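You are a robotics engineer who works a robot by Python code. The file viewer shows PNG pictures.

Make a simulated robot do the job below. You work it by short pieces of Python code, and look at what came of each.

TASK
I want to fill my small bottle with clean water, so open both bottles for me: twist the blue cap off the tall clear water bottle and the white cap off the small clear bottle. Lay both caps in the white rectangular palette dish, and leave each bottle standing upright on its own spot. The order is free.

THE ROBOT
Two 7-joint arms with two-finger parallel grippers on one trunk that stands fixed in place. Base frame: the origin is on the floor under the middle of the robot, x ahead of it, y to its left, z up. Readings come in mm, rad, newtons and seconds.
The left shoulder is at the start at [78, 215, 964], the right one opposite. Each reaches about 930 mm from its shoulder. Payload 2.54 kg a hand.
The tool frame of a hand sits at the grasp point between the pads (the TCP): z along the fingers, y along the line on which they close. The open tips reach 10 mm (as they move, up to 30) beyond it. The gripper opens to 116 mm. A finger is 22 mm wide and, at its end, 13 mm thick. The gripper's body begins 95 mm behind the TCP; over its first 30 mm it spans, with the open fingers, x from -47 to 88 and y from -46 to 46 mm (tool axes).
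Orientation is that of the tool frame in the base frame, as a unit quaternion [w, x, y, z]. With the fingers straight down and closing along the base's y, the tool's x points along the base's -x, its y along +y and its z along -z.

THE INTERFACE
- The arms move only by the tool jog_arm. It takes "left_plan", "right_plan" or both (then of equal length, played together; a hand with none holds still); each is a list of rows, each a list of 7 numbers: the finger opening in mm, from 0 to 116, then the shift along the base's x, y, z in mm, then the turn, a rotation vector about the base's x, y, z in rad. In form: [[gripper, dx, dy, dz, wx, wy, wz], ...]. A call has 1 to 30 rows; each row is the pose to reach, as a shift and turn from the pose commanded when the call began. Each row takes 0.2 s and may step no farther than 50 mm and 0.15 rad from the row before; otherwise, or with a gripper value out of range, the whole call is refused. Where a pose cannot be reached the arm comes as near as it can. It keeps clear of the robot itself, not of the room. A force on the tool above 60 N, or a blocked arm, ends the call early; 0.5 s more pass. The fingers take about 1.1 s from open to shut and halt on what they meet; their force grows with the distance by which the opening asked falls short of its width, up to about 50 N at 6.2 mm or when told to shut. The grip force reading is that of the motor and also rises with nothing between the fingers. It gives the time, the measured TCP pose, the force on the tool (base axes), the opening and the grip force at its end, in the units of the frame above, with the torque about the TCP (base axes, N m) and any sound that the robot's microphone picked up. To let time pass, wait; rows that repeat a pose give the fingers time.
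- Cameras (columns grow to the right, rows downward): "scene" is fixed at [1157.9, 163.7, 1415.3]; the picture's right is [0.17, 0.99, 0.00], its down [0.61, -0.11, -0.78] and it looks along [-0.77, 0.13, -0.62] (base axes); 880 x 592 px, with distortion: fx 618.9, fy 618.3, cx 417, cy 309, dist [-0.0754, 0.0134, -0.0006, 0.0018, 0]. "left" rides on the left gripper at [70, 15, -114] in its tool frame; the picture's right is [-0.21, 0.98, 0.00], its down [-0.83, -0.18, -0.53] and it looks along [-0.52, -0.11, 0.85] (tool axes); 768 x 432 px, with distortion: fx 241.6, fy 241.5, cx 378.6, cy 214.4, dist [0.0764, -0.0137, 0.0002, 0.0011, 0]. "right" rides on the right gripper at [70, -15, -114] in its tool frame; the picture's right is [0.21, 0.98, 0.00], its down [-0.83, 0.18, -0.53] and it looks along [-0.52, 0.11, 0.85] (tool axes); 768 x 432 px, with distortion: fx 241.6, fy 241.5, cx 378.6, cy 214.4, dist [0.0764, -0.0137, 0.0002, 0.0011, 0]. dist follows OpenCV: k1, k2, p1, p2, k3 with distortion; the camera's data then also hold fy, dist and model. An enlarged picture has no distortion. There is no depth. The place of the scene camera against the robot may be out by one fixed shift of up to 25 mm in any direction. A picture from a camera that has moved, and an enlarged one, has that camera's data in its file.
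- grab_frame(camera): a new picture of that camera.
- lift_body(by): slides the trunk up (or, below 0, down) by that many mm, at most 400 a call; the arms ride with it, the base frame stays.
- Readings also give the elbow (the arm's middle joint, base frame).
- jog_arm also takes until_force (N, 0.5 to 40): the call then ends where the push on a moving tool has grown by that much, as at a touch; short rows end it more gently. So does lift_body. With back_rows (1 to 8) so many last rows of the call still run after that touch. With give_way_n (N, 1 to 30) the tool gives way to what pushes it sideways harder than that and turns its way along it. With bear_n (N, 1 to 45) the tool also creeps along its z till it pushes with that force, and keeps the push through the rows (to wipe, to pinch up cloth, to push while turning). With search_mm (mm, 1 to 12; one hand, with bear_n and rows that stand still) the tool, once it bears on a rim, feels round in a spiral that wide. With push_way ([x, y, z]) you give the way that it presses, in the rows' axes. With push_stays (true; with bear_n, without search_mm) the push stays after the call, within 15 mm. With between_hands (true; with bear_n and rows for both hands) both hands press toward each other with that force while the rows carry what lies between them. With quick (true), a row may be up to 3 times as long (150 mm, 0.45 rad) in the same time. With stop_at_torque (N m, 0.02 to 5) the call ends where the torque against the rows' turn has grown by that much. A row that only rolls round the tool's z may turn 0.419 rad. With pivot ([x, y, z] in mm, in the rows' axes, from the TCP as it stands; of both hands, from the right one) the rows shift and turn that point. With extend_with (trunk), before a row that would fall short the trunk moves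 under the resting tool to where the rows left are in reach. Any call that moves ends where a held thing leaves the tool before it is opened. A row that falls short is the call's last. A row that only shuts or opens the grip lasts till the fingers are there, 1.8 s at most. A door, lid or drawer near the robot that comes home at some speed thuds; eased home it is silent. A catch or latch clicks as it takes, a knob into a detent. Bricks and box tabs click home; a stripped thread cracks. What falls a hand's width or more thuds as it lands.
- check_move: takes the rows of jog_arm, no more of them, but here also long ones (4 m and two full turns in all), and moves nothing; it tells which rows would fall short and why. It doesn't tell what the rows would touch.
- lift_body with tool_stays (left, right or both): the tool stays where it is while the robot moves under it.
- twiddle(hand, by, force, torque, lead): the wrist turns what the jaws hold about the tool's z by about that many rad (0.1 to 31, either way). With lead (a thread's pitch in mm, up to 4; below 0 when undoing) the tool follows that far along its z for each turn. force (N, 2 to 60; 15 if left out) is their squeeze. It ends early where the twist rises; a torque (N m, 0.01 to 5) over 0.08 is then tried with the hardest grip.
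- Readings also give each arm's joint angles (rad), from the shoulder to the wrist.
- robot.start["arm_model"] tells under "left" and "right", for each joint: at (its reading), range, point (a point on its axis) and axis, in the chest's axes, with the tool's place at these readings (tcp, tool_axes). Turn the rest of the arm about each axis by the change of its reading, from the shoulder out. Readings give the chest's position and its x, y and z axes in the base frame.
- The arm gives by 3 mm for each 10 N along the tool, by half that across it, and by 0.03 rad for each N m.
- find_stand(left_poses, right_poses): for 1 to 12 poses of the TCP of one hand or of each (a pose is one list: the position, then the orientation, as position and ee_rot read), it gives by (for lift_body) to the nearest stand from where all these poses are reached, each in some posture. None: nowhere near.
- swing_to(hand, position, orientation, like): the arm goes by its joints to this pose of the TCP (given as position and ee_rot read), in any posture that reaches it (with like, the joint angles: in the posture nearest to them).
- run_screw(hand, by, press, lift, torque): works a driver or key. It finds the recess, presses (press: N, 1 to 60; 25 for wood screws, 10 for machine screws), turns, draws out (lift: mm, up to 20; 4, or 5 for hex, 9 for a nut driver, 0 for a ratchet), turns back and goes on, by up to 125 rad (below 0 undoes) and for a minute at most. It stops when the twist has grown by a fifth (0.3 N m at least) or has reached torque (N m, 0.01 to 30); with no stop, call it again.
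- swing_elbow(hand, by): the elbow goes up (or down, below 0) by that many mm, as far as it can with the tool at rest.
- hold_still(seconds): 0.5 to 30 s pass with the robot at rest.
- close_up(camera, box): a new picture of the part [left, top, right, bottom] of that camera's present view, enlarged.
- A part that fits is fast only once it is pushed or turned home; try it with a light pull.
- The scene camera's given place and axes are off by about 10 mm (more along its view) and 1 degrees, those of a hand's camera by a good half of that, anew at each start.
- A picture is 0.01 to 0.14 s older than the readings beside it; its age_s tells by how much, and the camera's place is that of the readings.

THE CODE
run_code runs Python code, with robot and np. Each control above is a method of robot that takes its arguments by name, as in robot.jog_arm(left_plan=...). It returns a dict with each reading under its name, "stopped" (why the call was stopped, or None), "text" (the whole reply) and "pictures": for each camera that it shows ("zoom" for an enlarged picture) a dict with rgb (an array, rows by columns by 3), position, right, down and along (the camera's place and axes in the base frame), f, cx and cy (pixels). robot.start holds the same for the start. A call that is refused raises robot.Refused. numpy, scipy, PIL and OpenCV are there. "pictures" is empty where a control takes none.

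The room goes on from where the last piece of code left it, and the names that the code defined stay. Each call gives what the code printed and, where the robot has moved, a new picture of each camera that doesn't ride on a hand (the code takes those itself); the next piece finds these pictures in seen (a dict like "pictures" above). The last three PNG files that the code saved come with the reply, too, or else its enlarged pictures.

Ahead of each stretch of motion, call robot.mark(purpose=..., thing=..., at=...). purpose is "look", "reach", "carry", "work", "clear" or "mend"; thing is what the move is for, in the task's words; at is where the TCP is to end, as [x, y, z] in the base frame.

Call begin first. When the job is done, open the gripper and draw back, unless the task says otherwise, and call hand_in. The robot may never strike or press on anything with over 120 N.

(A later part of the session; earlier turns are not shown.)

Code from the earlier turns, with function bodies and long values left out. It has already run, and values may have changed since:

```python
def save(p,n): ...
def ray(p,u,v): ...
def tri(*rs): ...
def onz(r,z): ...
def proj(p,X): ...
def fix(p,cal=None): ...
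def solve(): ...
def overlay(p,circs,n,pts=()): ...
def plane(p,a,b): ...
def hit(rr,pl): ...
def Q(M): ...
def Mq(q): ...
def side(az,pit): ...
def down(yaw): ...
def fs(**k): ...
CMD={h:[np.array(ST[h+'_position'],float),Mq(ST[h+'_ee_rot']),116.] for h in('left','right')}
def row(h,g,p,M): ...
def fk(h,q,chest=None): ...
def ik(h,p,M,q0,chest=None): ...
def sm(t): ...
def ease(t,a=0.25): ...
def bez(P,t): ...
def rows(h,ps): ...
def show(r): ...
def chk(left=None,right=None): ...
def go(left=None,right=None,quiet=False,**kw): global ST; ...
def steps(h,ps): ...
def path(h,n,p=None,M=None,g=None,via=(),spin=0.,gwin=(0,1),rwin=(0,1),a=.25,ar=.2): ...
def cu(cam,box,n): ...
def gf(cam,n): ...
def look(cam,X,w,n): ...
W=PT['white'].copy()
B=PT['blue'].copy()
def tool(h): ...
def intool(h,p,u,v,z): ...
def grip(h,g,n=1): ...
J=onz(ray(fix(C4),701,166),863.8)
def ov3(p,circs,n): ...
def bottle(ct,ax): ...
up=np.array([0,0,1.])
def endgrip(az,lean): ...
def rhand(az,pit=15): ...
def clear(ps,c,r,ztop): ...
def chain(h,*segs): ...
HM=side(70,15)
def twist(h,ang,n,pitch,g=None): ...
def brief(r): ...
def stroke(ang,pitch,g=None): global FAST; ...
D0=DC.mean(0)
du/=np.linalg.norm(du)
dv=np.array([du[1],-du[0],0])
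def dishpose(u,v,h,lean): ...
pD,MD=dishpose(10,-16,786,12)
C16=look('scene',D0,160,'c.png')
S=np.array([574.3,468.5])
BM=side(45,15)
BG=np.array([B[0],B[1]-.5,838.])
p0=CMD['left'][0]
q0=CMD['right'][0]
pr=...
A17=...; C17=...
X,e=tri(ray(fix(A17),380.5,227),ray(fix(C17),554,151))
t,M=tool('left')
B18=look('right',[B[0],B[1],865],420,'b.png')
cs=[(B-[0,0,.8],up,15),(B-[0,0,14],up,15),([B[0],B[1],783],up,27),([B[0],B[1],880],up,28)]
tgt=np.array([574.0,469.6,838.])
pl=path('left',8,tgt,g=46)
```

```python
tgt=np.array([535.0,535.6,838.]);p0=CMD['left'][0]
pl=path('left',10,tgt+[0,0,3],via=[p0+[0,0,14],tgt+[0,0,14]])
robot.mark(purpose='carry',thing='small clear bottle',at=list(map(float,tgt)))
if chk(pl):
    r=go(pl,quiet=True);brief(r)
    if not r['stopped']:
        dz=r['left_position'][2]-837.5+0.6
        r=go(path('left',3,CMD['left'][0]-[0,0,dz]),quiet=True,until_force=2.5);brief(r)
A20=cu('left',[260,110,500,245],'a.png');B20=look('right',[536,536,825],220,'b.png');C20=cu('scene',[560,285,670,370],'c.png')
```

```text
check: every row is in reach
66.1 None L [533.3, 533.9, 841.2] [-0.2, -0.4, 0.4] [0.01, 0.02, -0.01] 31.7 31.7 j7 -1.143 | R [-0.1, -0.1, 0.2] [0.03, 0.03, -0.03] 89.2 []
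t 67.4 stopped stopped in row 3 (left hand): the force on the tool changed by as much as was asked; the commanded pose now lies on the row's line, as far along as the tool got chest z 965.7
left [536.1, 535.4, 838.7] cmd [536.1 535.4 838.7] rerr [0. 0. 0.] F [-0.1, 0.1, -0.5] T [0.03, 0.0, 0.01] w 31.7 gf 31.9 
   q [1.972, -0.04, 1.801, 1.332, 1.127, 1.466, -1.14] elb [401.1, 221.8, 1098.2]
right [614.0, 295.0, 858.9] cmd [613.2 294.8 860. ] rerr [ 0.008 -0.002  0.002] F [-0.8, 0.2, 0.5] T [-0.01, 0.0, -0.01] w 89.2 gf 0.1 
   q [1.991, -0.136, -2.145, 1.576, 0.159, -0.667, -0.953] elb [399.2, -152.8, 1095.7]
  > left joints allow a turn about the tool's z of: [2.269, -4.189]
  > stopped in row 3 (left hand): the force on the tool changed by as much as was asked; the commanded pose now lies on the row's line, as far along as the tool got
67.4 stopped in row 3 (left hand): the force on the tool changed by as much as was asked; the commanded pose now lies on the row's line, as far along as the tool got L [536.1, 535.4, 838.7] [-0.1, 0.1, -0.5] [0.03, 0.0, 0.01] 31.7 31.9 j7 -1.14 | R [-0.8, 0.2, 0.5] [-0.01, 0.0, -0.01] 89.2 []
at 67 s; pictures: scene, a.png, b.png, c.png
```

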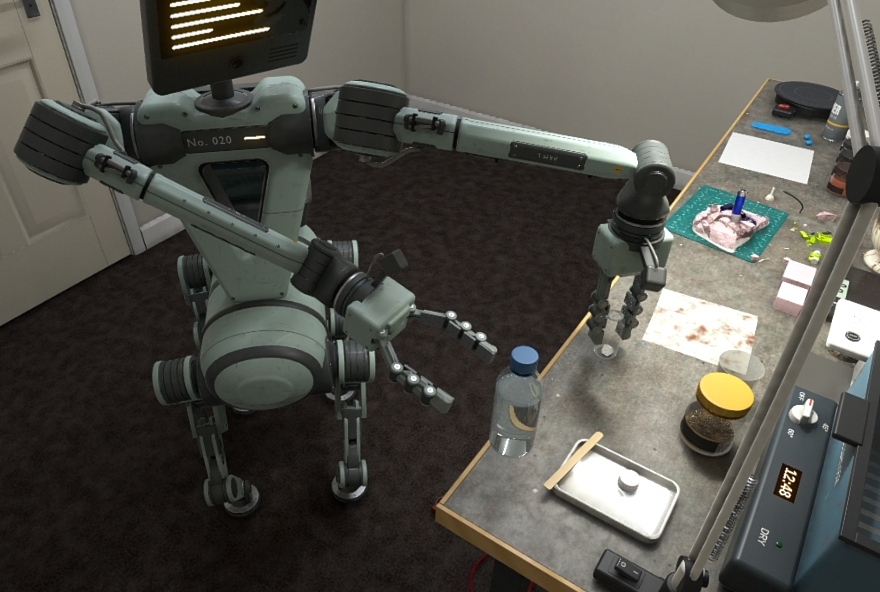

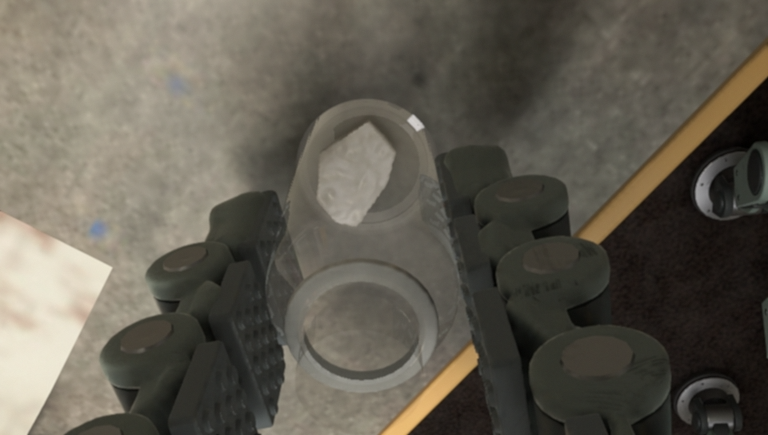

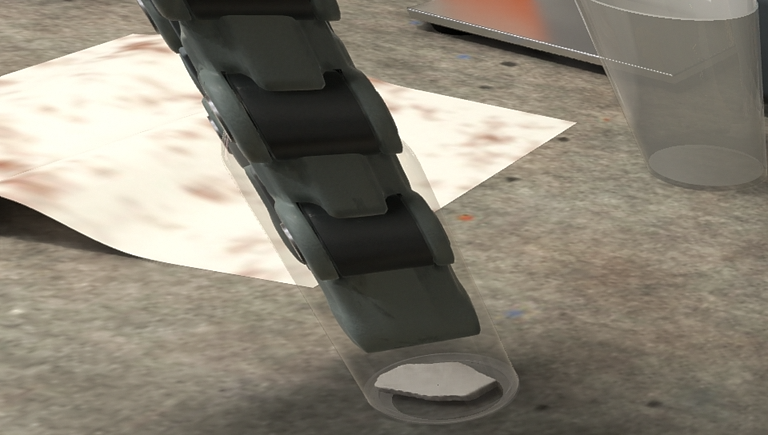

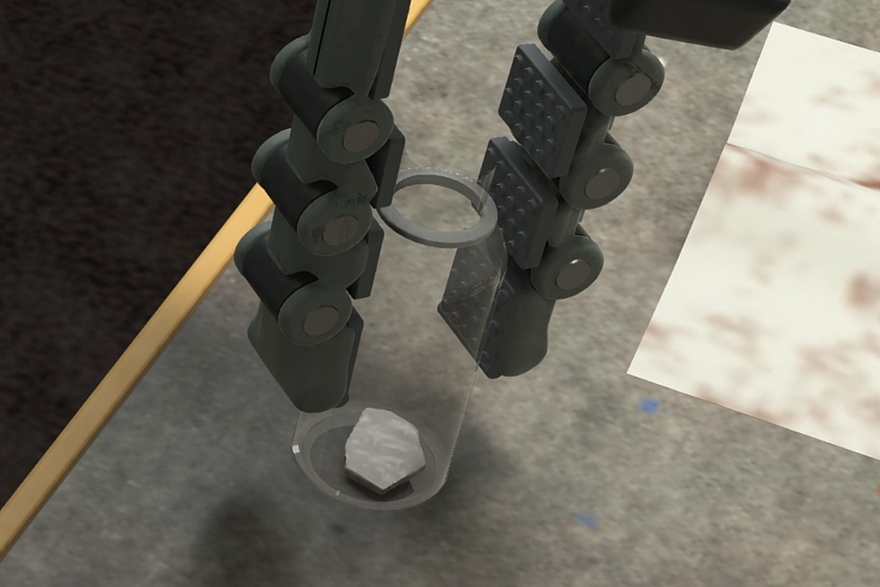

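```python
robot.mark(purpose='clear',thing='small clear bottle',at=list(map(float,CMD['left'][0]+[0,0,70])))
p0=CMD['left'][0].copy()
pl=chain('left',dict(n=1,g=50),dict(n=5,p=p0+[0,0,70]))
r=go(pl,quiet=True);brief(r)
hov=np.array([B[0],B[1]-.5,978.])
pl=path('left',19,hov,down(np.radians(-302)),via=[[545,520,960],[630,410,990]],spin=np.radians(-127),ar=.15)
pr=chain('right',dict(n=12,p=BG-14*BM[:,2]+[-.5,0,0],g=76,gwin=(.75,1)),dict(n=7))
print(steps('left',pl),clear(pl,B,16,931),clear(pl,W,16,868),clear(pr,B,28,931))
if chk(pl+[(50,hov-[0,0,32],pl[-1][2])],pr+[pr[-1]]):
    robot.mark(purpose='reach',thing='tall clear water bottle and its blue cap',at=list(map(float,hov-[0,0,32])))
    r=go(pl,pr)
    A21=look('left',B,220,'a.png');B21=gf('right','b.png');C21=look('scene',B-[0,0,50],220,'c.png')
```

```text
69.4 None L [535.0, 534.9, 907.9] [-0.6, 0.5, -0.4] [-0.02, 0.01, 0.0] 50.1 0.2 j7 -1.098 | R [-0.5, 0.1, 0.7] [0.02, 0.01, 0.0] 89.2 []
(np.float64(20.3), 0.137) 18.8 16.2 10.0
check: every row is in reach
t 73.5 stopped None chest z 964.5
left [669.4, 352.1, 978.5] cmd [671.3 352.9 978. ] rerr [0.003 0.006 0.003] F [-0.6, -0.4, -0.2] T [0.02, -0.02, -0.01] w 50.1 gf 0.0 
   q [2.14, -0.115, 2.054, 0.74, 0.897, 1.74, -2.67] elb [378.1, 190.6, 1144.1]
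right [661.4, 343.4, 839.9] cmd [661.2 343.3 841.6] rerr [ 0.004 -0.     0.002] F [-0.2, 0.8, 0.3] T [0.02, 0.02, -0.01] w 75.5 gf 0.0 
   q [1.824, -0.243, -2.091, 1.246, 0.209, -0.529, -1.131] elb [403.5, -114.8, 1036.8]
  > left joints allow a turn about the tool's z of: [0.349, -5.76]
  > right joints allow a turn about the tool's z of: [3.316, -2.443]
at 74 s; pictures: scene, a.png, b.png, c.png
```

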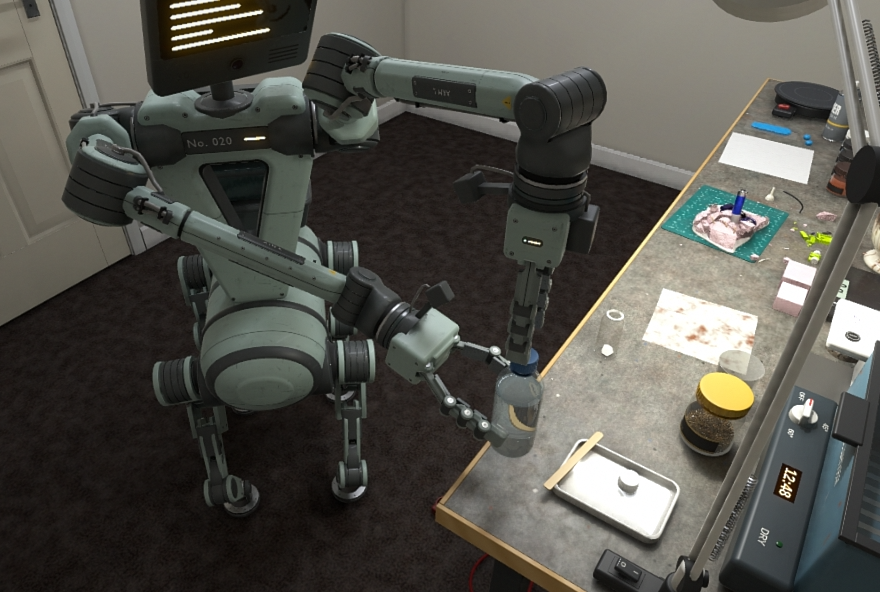

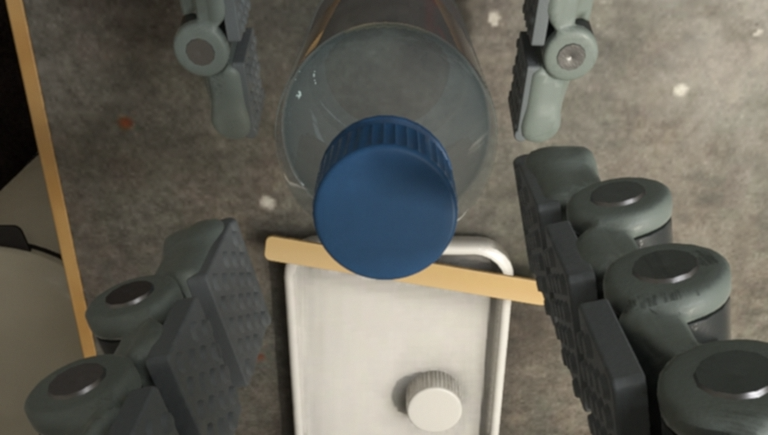

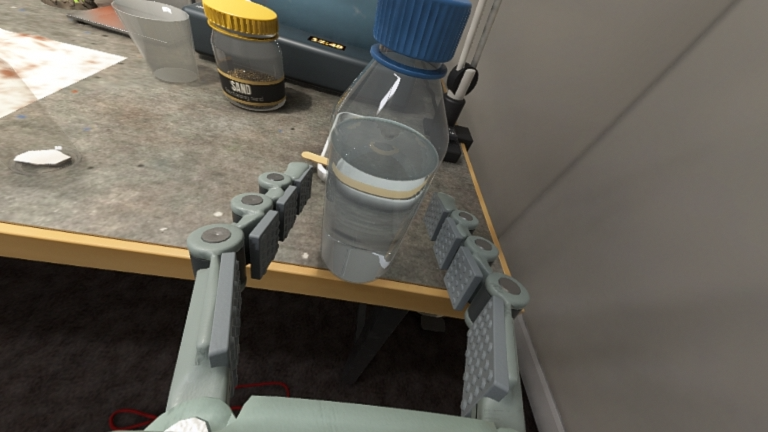

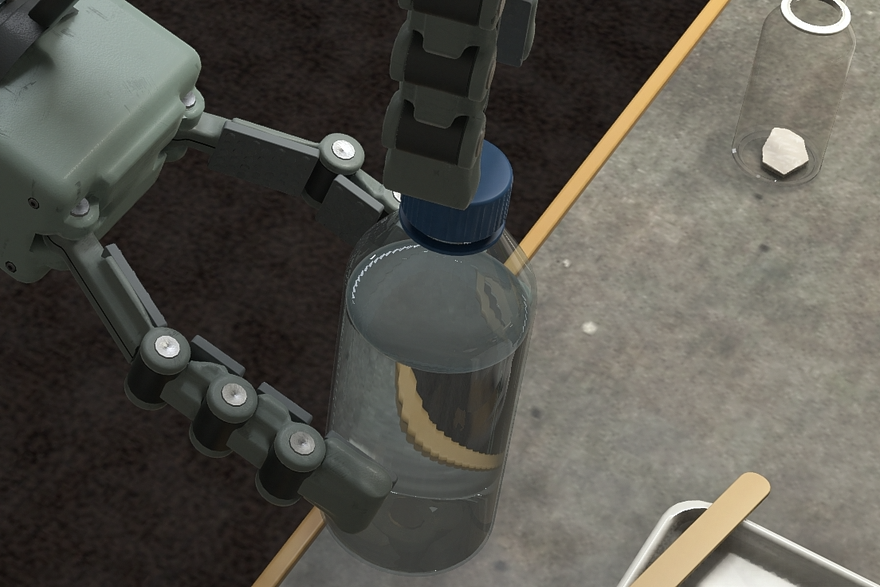

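```python
X=onz(ray(fix(A21),385,211),929.8);t,M=tool('right');d=M.T@(np.array([X[0],X[1],836])-t);print(X,d)
robot.mark(purpose='reach',thing='tall clear water bottle',at=list(map(float,CMD['right'][0])))
if abs(d[1])<2.5 and d[2]<19:
    r=go(right=[(g,CMD['right'][0],BM) for g in(62,49.5)])
A22=look('left',B,160,'a.png');B22=gf('right','b.png');C22=cu('scene',[440,335,610,470],'c.png')
```

```text
[670.7 352.2 929.8] [-0.49982837  0.38682812 13.369388  ]
t 75.0 stopped None chest z 964.5
left [669.2, 352.3, 978.6] cmd [671.3 352.9 978. ] rerr [0.003 0.004 0.007] F [0.4, -0.6, -0.1] T [-0.01, 0.02, 0.0] w 50.1 gf 0.1 
   q [2.14, -0.115, 2.054, 0.742, 0.899, 1.74, -2.669] elb [378.5, 193.5, 1143.0]
right [661.9, 343.4, 840.0] cmd [661.2 343.3 841.6] rerr [0.003 0.002 0.002] F [-0.3, -1.5, 0.4] T [-0.05, 0.0, 0.01] w 54.0 gf 28.7 
   q [1.824, -0.243, -2.091, 1.244, 0.209, -0.525, -1.131] elb [403.5, -114.8, 1036.8]
  > right joints allow a turn about the tool's z of: [3.316, -2.443]
at 75 s; pictures: scene, a.png, b.png, c.png
```

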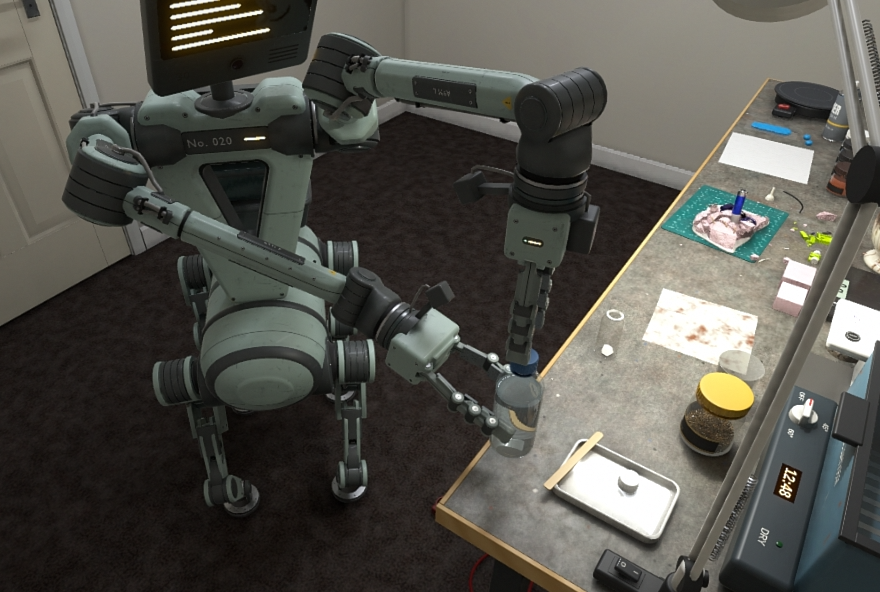

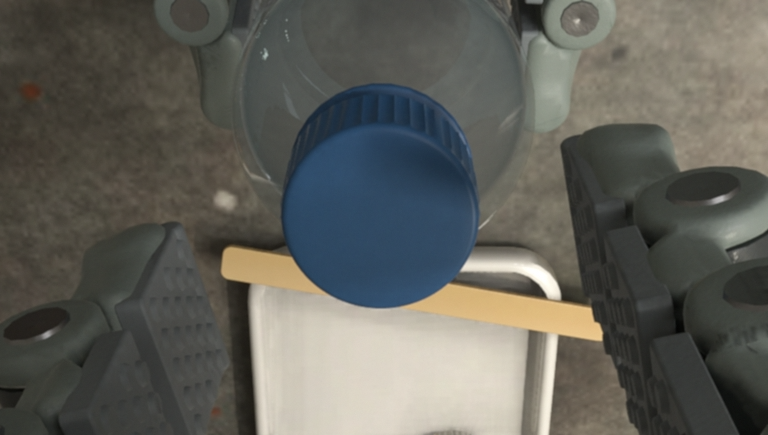

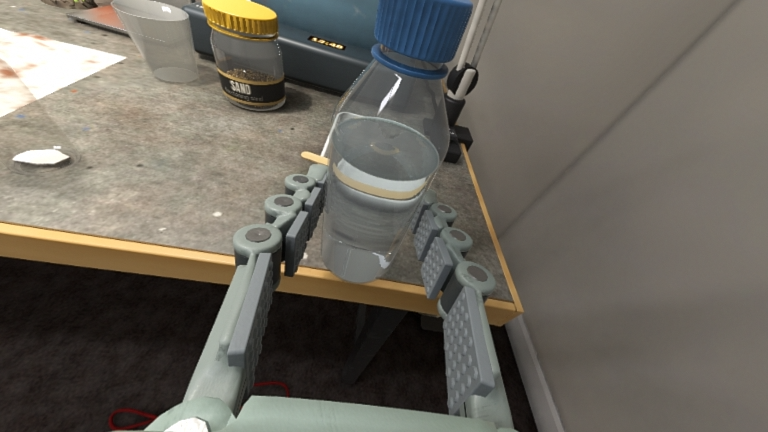

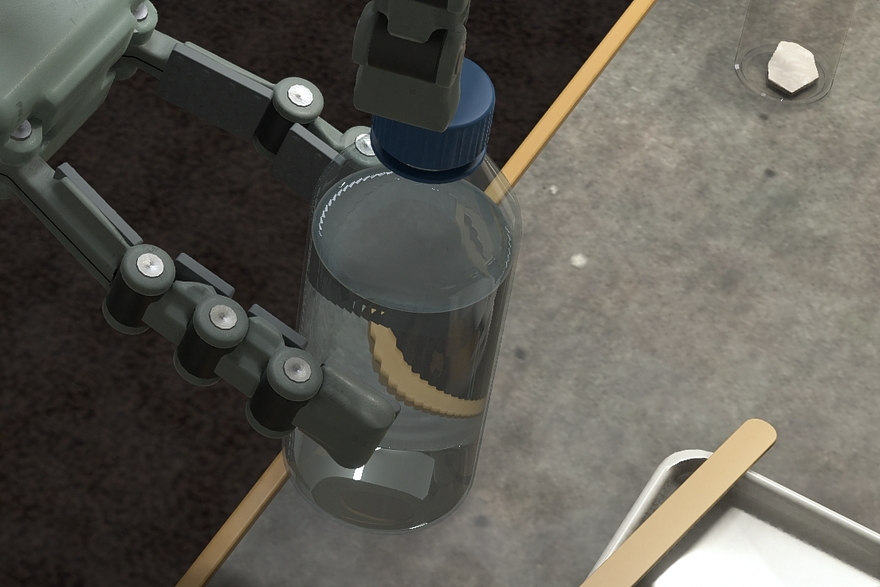

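```python
t,M=tool('left');c=intool('left',A22,380,216,t[2]-929.8);print(c)
X=t+M@(c-[.5,.6,0]);print(X)
tgt=np.array([X[0]+.5,X[1],945.0])
pl=path('left',6,tgt,g=41)
robot.mark(purpose='reach',thing='blue cap',at=list(map(float,tgt)))
r=go(pl)
A23=look('left',B,160,'a.png');B23=cu('right',[310,0,530,124],'b.png');C23=look('scene',B,130,'c.png')
```

```text
[-1.3 -2.3 48.8]
[672.4327449  352.43688854 929.78790496]
t 76.8 stopped None chest z 964.5
left [671.6, 351.0, 944.4] cmd [672.9 352.4 945. ] rerr [0.003 0.004 0.007] F [0.2, -1.0, -1.0] T [0.02, 0.0, -0.01] w 40.6 gf 0.1 
   q [2.114, -0.15, 2.063, 0.829, 0.913, 1.669, -2.698] elb [381.6, 181.1, 1135.0]
right [661.9, 343.4, 840.0] cmd [661.2 343.3 841.6] rerr [ 0.004 -0.     0.002] F [-0.6, -0.4, -0.8] T [-0.04, -0.01, 0.0] w 54.0 gf 28.1 
   q [1.824, -0.243, -2.091, 1.244, 0.209, -0.527, -1.131] elb [403.5, -114.8, 1036.8]
  > left joints allow a turn about the tool's z of: [0.349, -5.76]
at 77 s; pictures: scene, a.png, b.png, c.png
```

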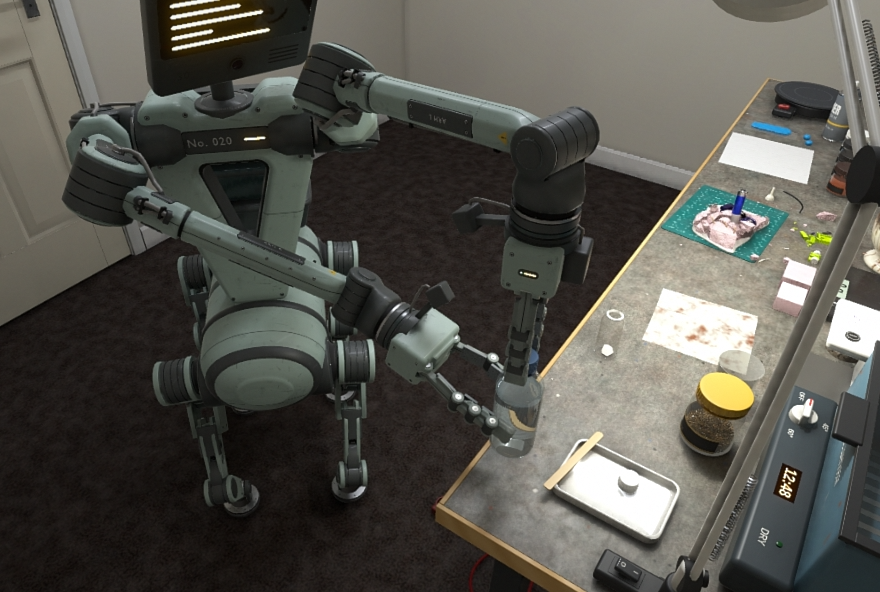

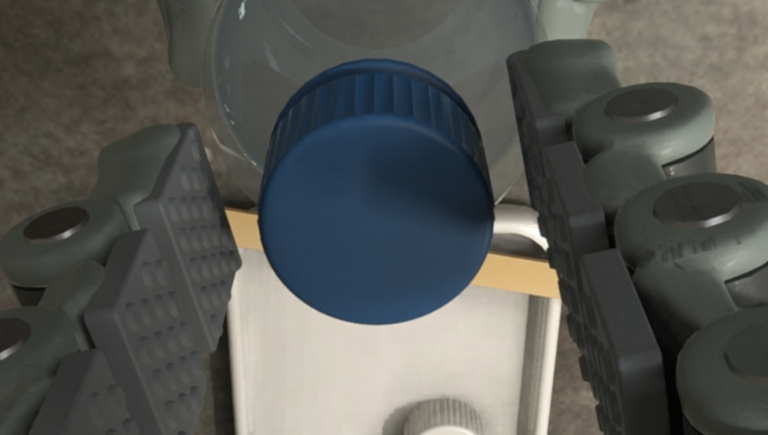

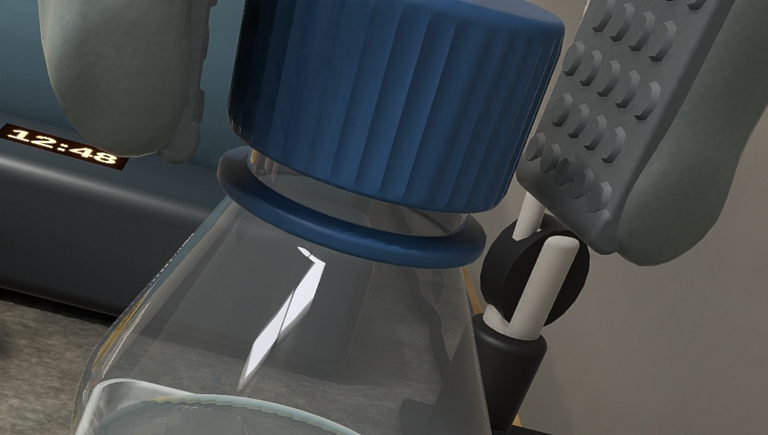

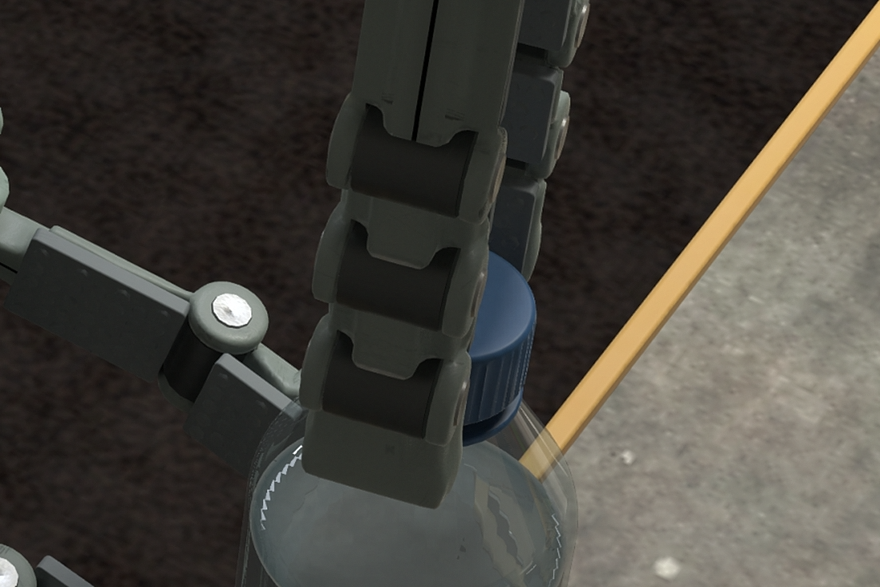

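```python
t,M=tool('left');c=intool('left',A23,376,218,t[2]-929.8);print(c)
d=M@np.array([c[0]-.5,c[1]-.6,0]);p=CMD['left'][0]+d+[0,0,1.5];print(d)
robot.mark(purpose='work',thing='blue cap',at=list(map(float,p)))
if np.linalg.norm(d)<4:
    r=go([(35,p,CMD['left'][1]),(22,p,CMD['left'][1])],grip('right',46.4,2),quiet=True);brief(r)
    A24=cu('left',[300,130,460,220],'a.png')
    if r['left_gripper_width']>26 and np.linalg.norm(r['left_ft_force'])<8:
        r=go(twist('left',.75,7,2.8),quiet=True);brief(r)
A25=cu('left',[300,130,460,220],'b.png');B25=cu('right',[240,0,560,290],'c.png')
```

```text
[-1.9  0.2 14.6]
[ 1.59794457  1.83482192 -0.00129244]
78.2 None L [673.8, 353.4, 945.7] [-1.2, 1.0, 0.5] [-0.01, 0.01, 0.0] 29.2 48.3 j7 -2.691 | R [2.7, -1.7, 0.1] [0.01, 0.09, -0.04] 54.0 []
80.0 None L [673.7, 353.8, 946.2] [-2.4, 0.1, -0.2] [0.02, 0.07, -0.03] 29.2 48.5 j7 -1.969 | R [3.2, 0.2, 0.6] [0.02, 0.14, 0.0] 54.0 []
at 80 s; pictures: scene, a.png, b.png, c.png
```

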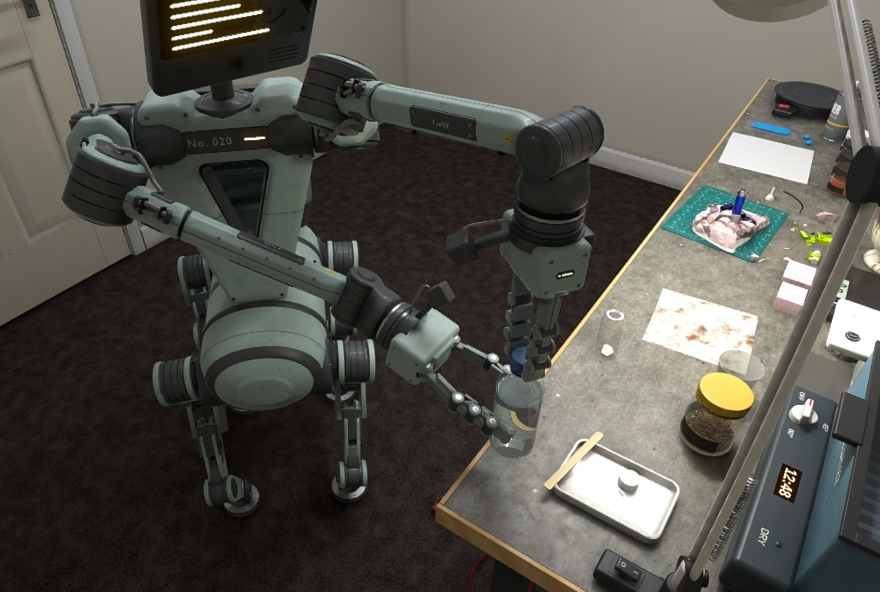

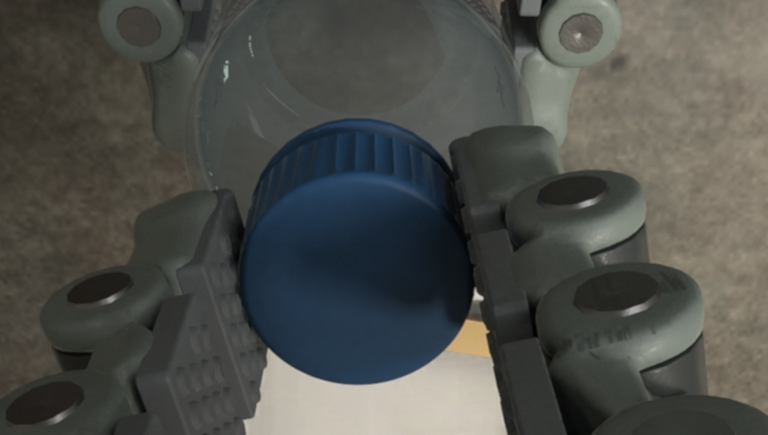

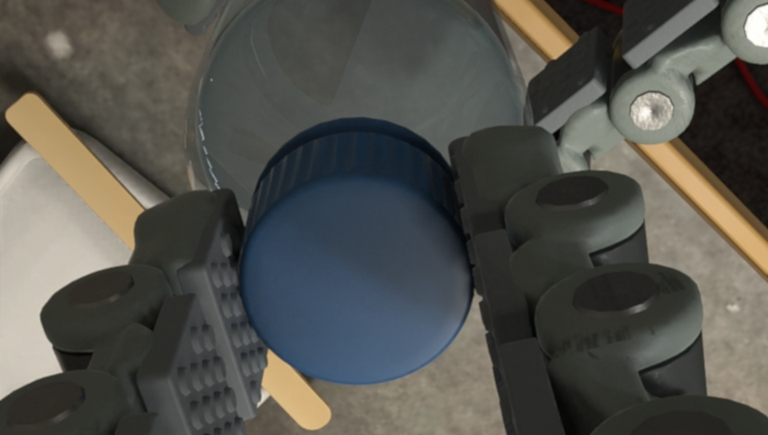

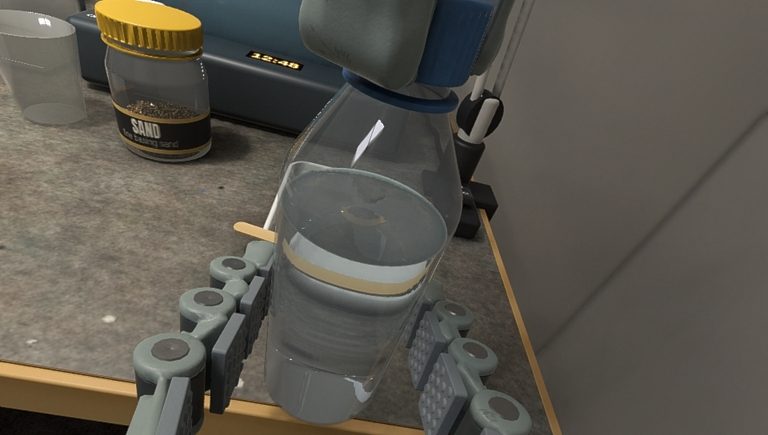

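```python
robot.mark(purpose='work',thing='blue cap',at=list(map(float,CMD['left'][0]+[0,0,5])))
ok=chk(twist('left',4.8,12,3.0))
for i in range(2):
    if not ok:break
    pl=twist('left',2.4,9,3.0,25)
    r=go(pl,grip('right',49.6,9),quiet=True);brief(r)
    ok=not(r['stopped'] or np.linalg.norm(r['left_ft_force'])>9 or r['left_gripper_width']<27)
if ok:
    r=go(path('left',3,CMD['left'][0]+[0,0,3]),quiet=True);show(r)
A26=cu('left',[300,130,460,220],'a.png');B26=cu('right',[310,0,530,124],'b.png');C26=cu('scene',[440,335,610,470],'c.png')
```

```text
check: every row is in reach
82.1 None L [672.4, 353.0, 947.7] [-3.3, -0.2, 2.9] [0.05, 0.08, -0.03] 29.2 27.0 j7 0.389 | R [4.0, 0.5, 0.4] [-0.04, 0.13, 0.02] 54.0 []
84.3 None L [673.1, 353.9, 949.6] [-1.1, -0.5, 2.7] [-0.01, 0.03, 0.0] 29.2 26.5 j7 2.77 | R [1.8, -0.3, 0.7] [-0.02, -0.06, -0.02] 54.0 []
t 85.0 stopped None chest z 964.6
left [674.0, 353.3, 951.5] cmd [674.5 354.3 952.1] rerr [0.006 0.003 0.002] F [-0.9, -0.1, 0.6] T [-0.01, 0.01, -0.01] w 29.2 gf 26.8 
   q [1.937, -0.183, 1.597, 0.805, 1.326, 1.847, 2.772] elb [404.4, 168.9, 1091.1]
right [662.1, 343.1, 840.7] cmd [661.2 343.3 841.6] rerr [0.002 0.005 0.001] F [-0.2, -1.0, -0.9] T [-0.07, -0.08, -0.03] w 54.0 gf 27.1 
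   q [1.822, -0.243, -2.091, 1.241, 0.211, -0.524, -1.131] elb [403.3, -113.2, 1037.6]
  > left joints allow a turn about the tool's z of: [5.934, -0.175]
at 85 s; pictures: scene, a.png, b.png, c.png
```

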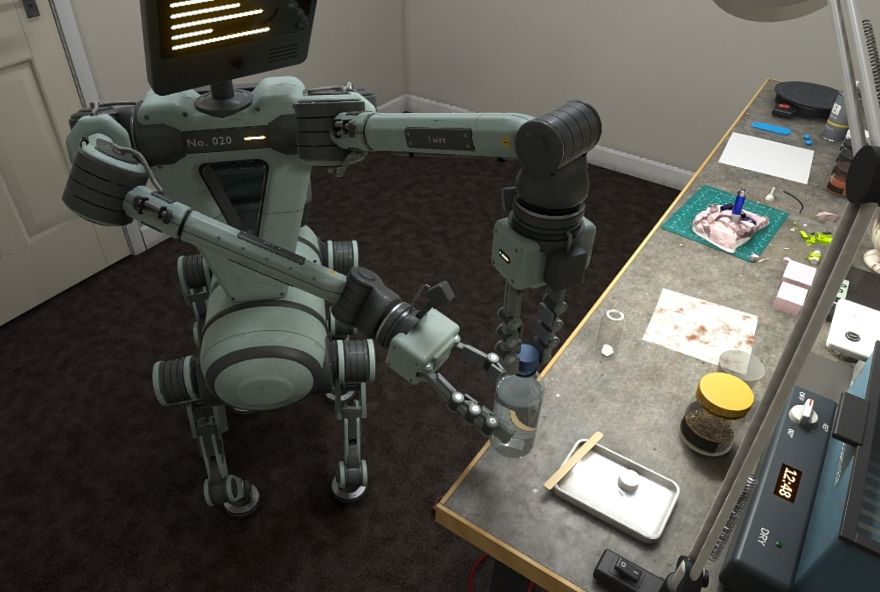

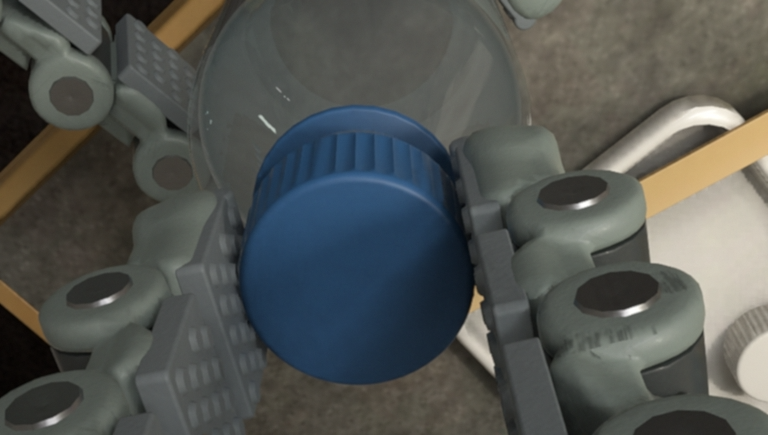

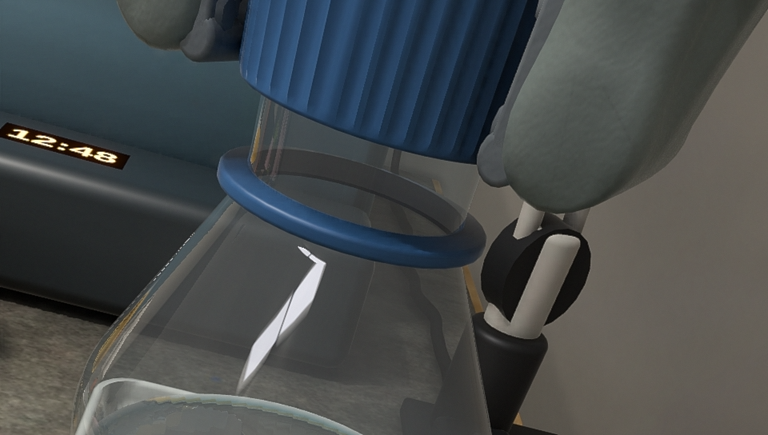

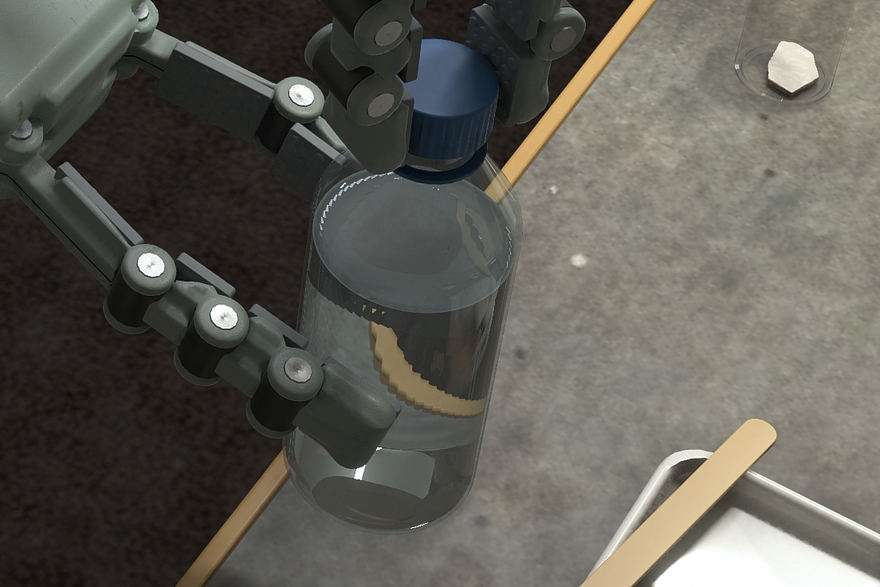

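```python
wc=onz(ray(fix(C16),512,248),796.5);print(wc,(wc-D0)@du,(wc-D0)@dv)
pD,MD=dishpose(6,17,787,14)
robot.mark(purpose='carry',thing='blue cap',at=list(map(float,pD)))
r=go(path('left',4,CMD['left'][0]+[0,0,16]),quiet=True,until_force=5);brief(r)
if not r['stopped'] and r['left_gripper_width']>27:
    p0=CMD['left'][0]
    pl=path('left',16,pD+[0,0,20],MD,via=[p0+[25,30,25],pD+[0,18,165]],rwin=(0,.7))
    print(steps('left',pl),clear(pl[5:]+[(40,pD,MD)],B,28,931),clear(pl+[(40,pD,MD)],J,35,865),clear([(40,pD,MD)],wc,12,797),max(np.linalg.norm(p-235*M[:,2]-[78,215,964]) for g,p,M in pl))
    print([(round(np.linalg.norm((p+29*M[:,2]-B)[:2])),round((p+29*M[:,2])[2])) for g,p,M in pl])
    if chk(pl+[(25,pD,MD)]) and clear(pl[8:]+[(40,pD,MD)],B,28,931)>15:
        r=go(pl)
A27=look('left',D0,330,'a.png');C27=look('scene',D0,200,'c.png')
```

```text
[757.4 470.2 796.5] 9.569768749840373 -15.547854388132704
86.3 None L [673.1, 353.4, 967.6] [0.5, 0.7, -0.1] [-0.02, -0.01, 0.01] 29.2 26.0 j7 2.796 | R [0.3, 0.2, 0.1] [-0.02, -0.04, 0.0] 54.0 []
(np.float64(24.8), 0.122) 11.2 49.4 11.5 687.5296928842556
[(5, 940), (9, 942), (17, 945), (29, 948), (45, 949), (61, 948), (77, 944), (93, 937), (108, 926), (120, 911), (131, 892), (138, 869), (141, 844), (142, 824), (141, 811), (141, 807)]
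check: every row is in reach
t 89.7 stopped None chest z 964.6
left [771.3, 443.9, 835.1] cmd [771.4 442.6 835.1] rerr [ 0.005 -0.004  0.007] F [0.8, 0.1, -0.3] T [0.02, 0.04, -0.02] w 29.2 gf 26.8 
   q [1.751, 0.068, 1.672, 0.497, 1.44, 1.431, 1.794] elb [420.8, 259.7, 1026.2]
right [662.0, 343.0, 840.6] cmd [661.2 343.3 841.6] rerr [0.004 0.001 0.001] F [-0.8, -0.5, 0.4] T [-0.02, -0.02, -0.07] w 54.0 gf 26.5 
   q [1.822, -0.243, -2.091, 1.243, 0.209, -0.525, -1.131] elb [408.2, -111.7, 1038.4]
  > left joints allow a turn about the tool's z of: [4.712, -1.222]
at 90 s; pictures: scene, a.png, c.png
```

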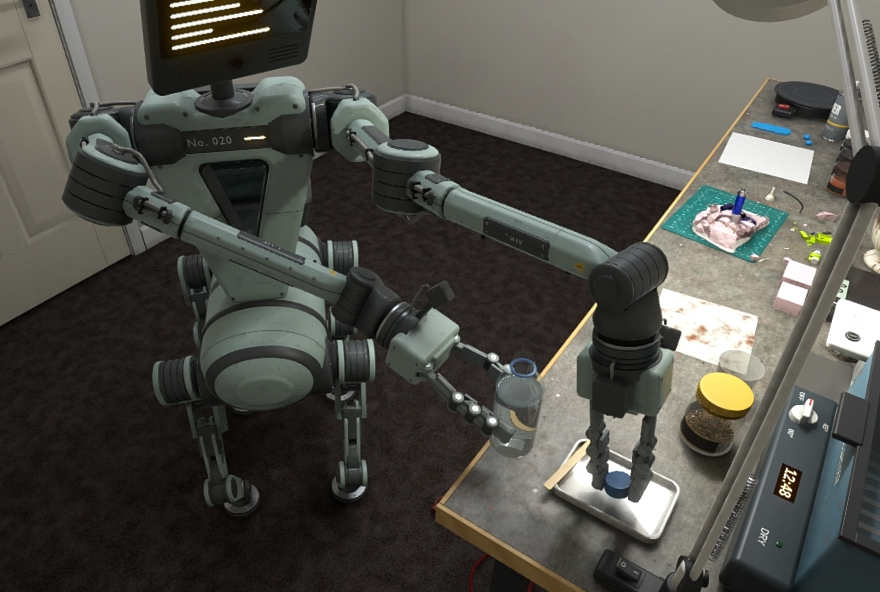

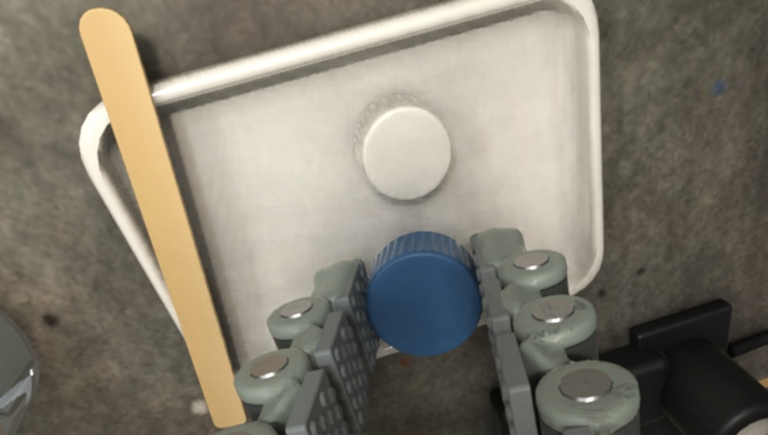

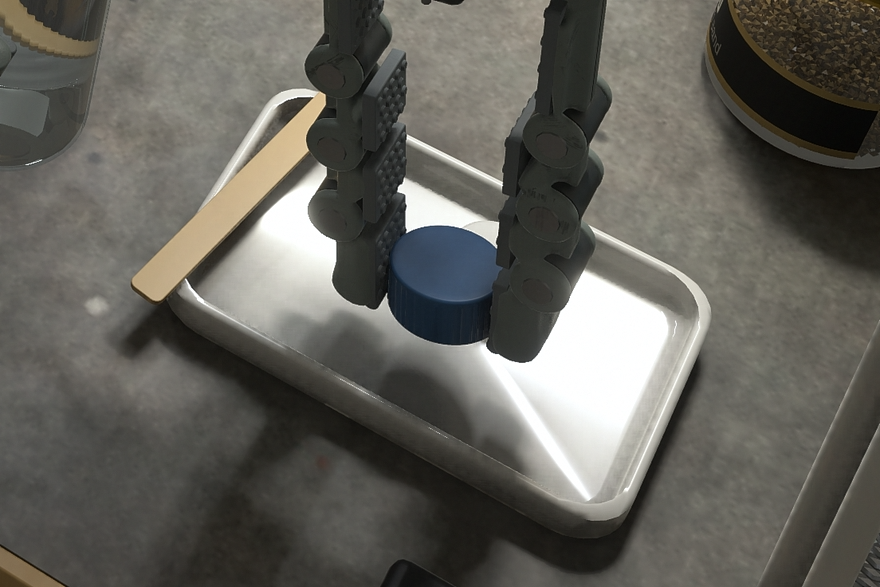

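```python
p0=CMD['left'][0].copy()+1.0*dv
pl=[(25,p0-[0,0,d],MD) for d in(4,8,11,13,14.5,15.5,16.5,17.5,18.5)]
robot.mark(purpose='carry',thing='blue cap',at=list(map(float,p0-[0,0,17])))
r=go(pl,until_force=2.5,quiet=True);brief(r)
if r['left_position'][2]<823:
    robot.mark(purpose='clear',thing='blue cap',at=list(map(float,CMD['left'][0])))
    r=go([(39,CMD['left'][0]+[0,0,.8],MD)]*2,quiet=True);brief(r)
A28=look('left',D0,330,'a.png');C28=look('scene',D0,200,'c.png')
```

```text
t 92.1 stopped stopped in row 9 (left hand): the force on the tool changed by as much as was asked; the commanded pose now lies on the row's line, as far along as the tool got chest z 964.6
left [771.3, 441.2, 819.1] cmd [771.3 441.2 819.1] rerr [0. 0. 0.] F [-0.2, 0.1, 1.2] T [-0.03, -0.01, 0.02] w 29.2 gf 26.5 
   q [1.728, 0.052, 1.679, 0.525, 1.449, 1.407, 1.782] elb [423.9, 256.3, 1017.3]
right [662.0, 343.1, 840.6] cmd [661.2 343.3 841.6] rerr [0.004 0.001 0.001] F [0.1, -0.5, 1.0] T [0.0, -0.06, -0.01] w 54.0 gf 26.4 
   q [1.822, -0.243, -2.091, 1.243, 0.209, -0.525, -1.131] elb [408.2, -111.7, 1038.4]
  > left joints allow a turn about the tool's z of: [4.712, -1.222]
  > stopped in row 9 (left hand): the force on the tool changed by as much as was asked; the commanded pose now lies on the row's line, as far along as the tool got
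92.1 stopped in row 9 (left hand): the force on the tool changed by as much as was asked; the commanded pose now lies on the row's line, as far along as the tool got L [771.3, 441.2, 819.1] [-0.2, 0.1, 1.2] [-0.03, -0.01, 0.02] 29.2 26.5 j7 1.782 | R [0.1, -0.5, 1.0] [0.0, -0.06, -0.01] 54.0 []
93.0 None L [771.8, 441.3, 819.4] [0.1, 0.0, 0.1] [0.04, 0.04, -0.01] 38.0 0.0 j7 1.778 | R [0.9, -0.9, 0.2] [-0.01, -0.05, 0.0] 54.0 []
at 93 s; pictures: scene, a.png, c.png
```

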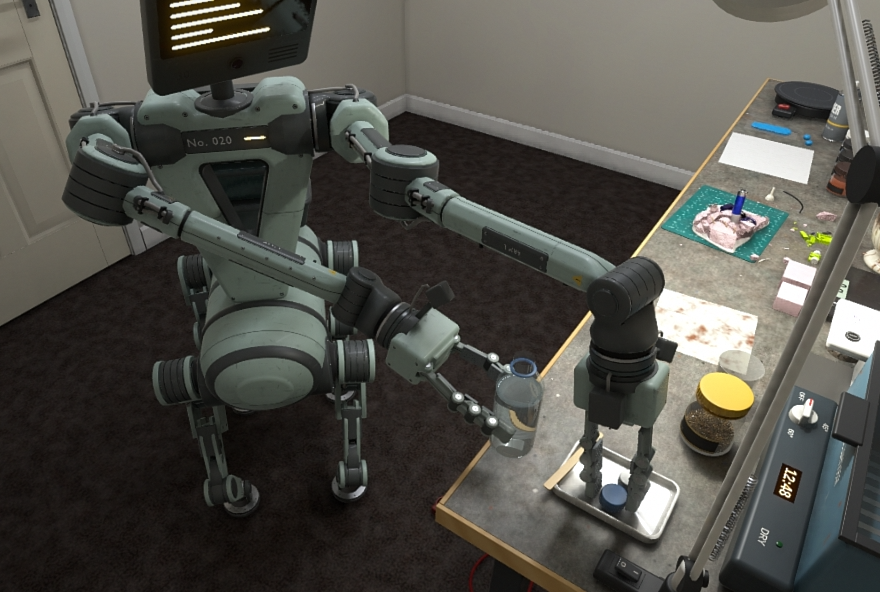

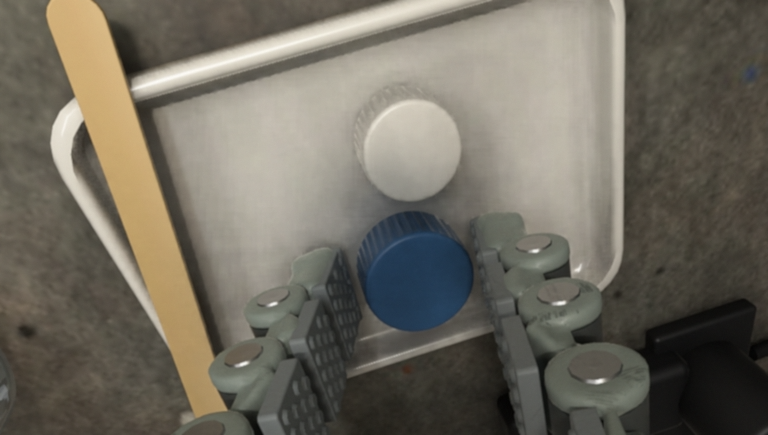

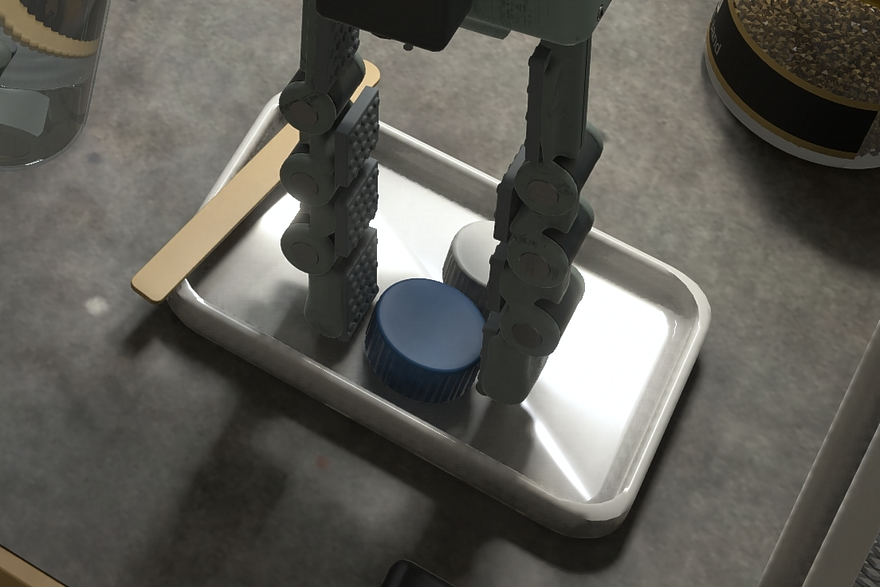

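```python
p0=CMD['left'][0].copy();end=np.array([560,440,985.])
pl=chain('left',dict(n=3,p=p0+[0,0,20]),dict(n=13,p=end,g=90,via=[p0+[-15,25,120],[690,490,985]],gwin=(.6,1)))
print(steps('left',pl),clear(pl,B,28,931),clear(pl,J,35,865),clear(pl,W,16,868))
robot.mark(purpose='clear',thing='blue cap',at=list(map(float,end)))
if chk(pl) and clear(pl,B,28,931)>15:
    r=go(pl,quiet=True);brief(r)
    q=CMD['right'][0]-130*np.array([.7071,.7071,0])
    robot.mark(purpose='clear',thing='tall clear water bottle',at=list(map(float,q)))
    pr=[(g,CMD['right'][0],BM) for g in(58,88)]
    r=go(right=pr,quiet=True);brief(r)
    pr=path('right',8,q)
    if r['right_gripper_width']>80 and chk(right=pr): r=go(right=pr)
C29=cu('scene',[430,270,790,570],'a.png');B29=gf('right','b.png');A29=gf('left','c.png')
```

```text
(np.float64(33.6), 0.0) 29.7 59.1 112.8
check: every row is in reach
96.7 None L [559.7, 440.2, 986.0] [0.3, -0.3, 0.8] [0.02, -0.02, 0.02] 89.7 0.0 j7 1.166 | R [0.4, -0.5, -0.1] [0.0, -0.03, 0.0] 54.0 []
98.2 None L [559.9, 440.3, 985.9] [1.0, -0.8, 0.5] [0.01, 0.0, 0.02] 89.7 0.0 j7 1.168 | R [-0.4, -0.8, 1.2] [0.02, 0.0, -0.02] 88.5 []
check: every row is in reach
t 100.1 stopped None chest z 965.0
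left [559.9, 440.3, 985.9] cmd [560. 440. 985.] rerr [-0.001 -0.001 -0.005] F [-0.7, 0.4, -0.4] T [0.01, 0.02, -0.02] w 89.7 gf 0.0 
   q [2.077, -0.328, 1.539, 1.48, 1.293, 1.642, 1.168] elb [371.4, 121.9, 1128.5]
right [570.7, 250.1, 840.2] cmd [569.3 251.4 841.6] rerr [0.006 0.    0.   ] F [0.3, -0.1, -0.5] T [0.01, 0.01, -0.01] w 88.5 gf 0.0 
   q [1.897, 0.028, -2.061, 1.819, 0.103, -0.827, -1.084] elb [414.6, -208.5, 1066.3]
  > right joints allow a turn about the tool's z of: [6.283, -1.396]
at 100 s; pictures: scene, a.png, b.png, c.png
```

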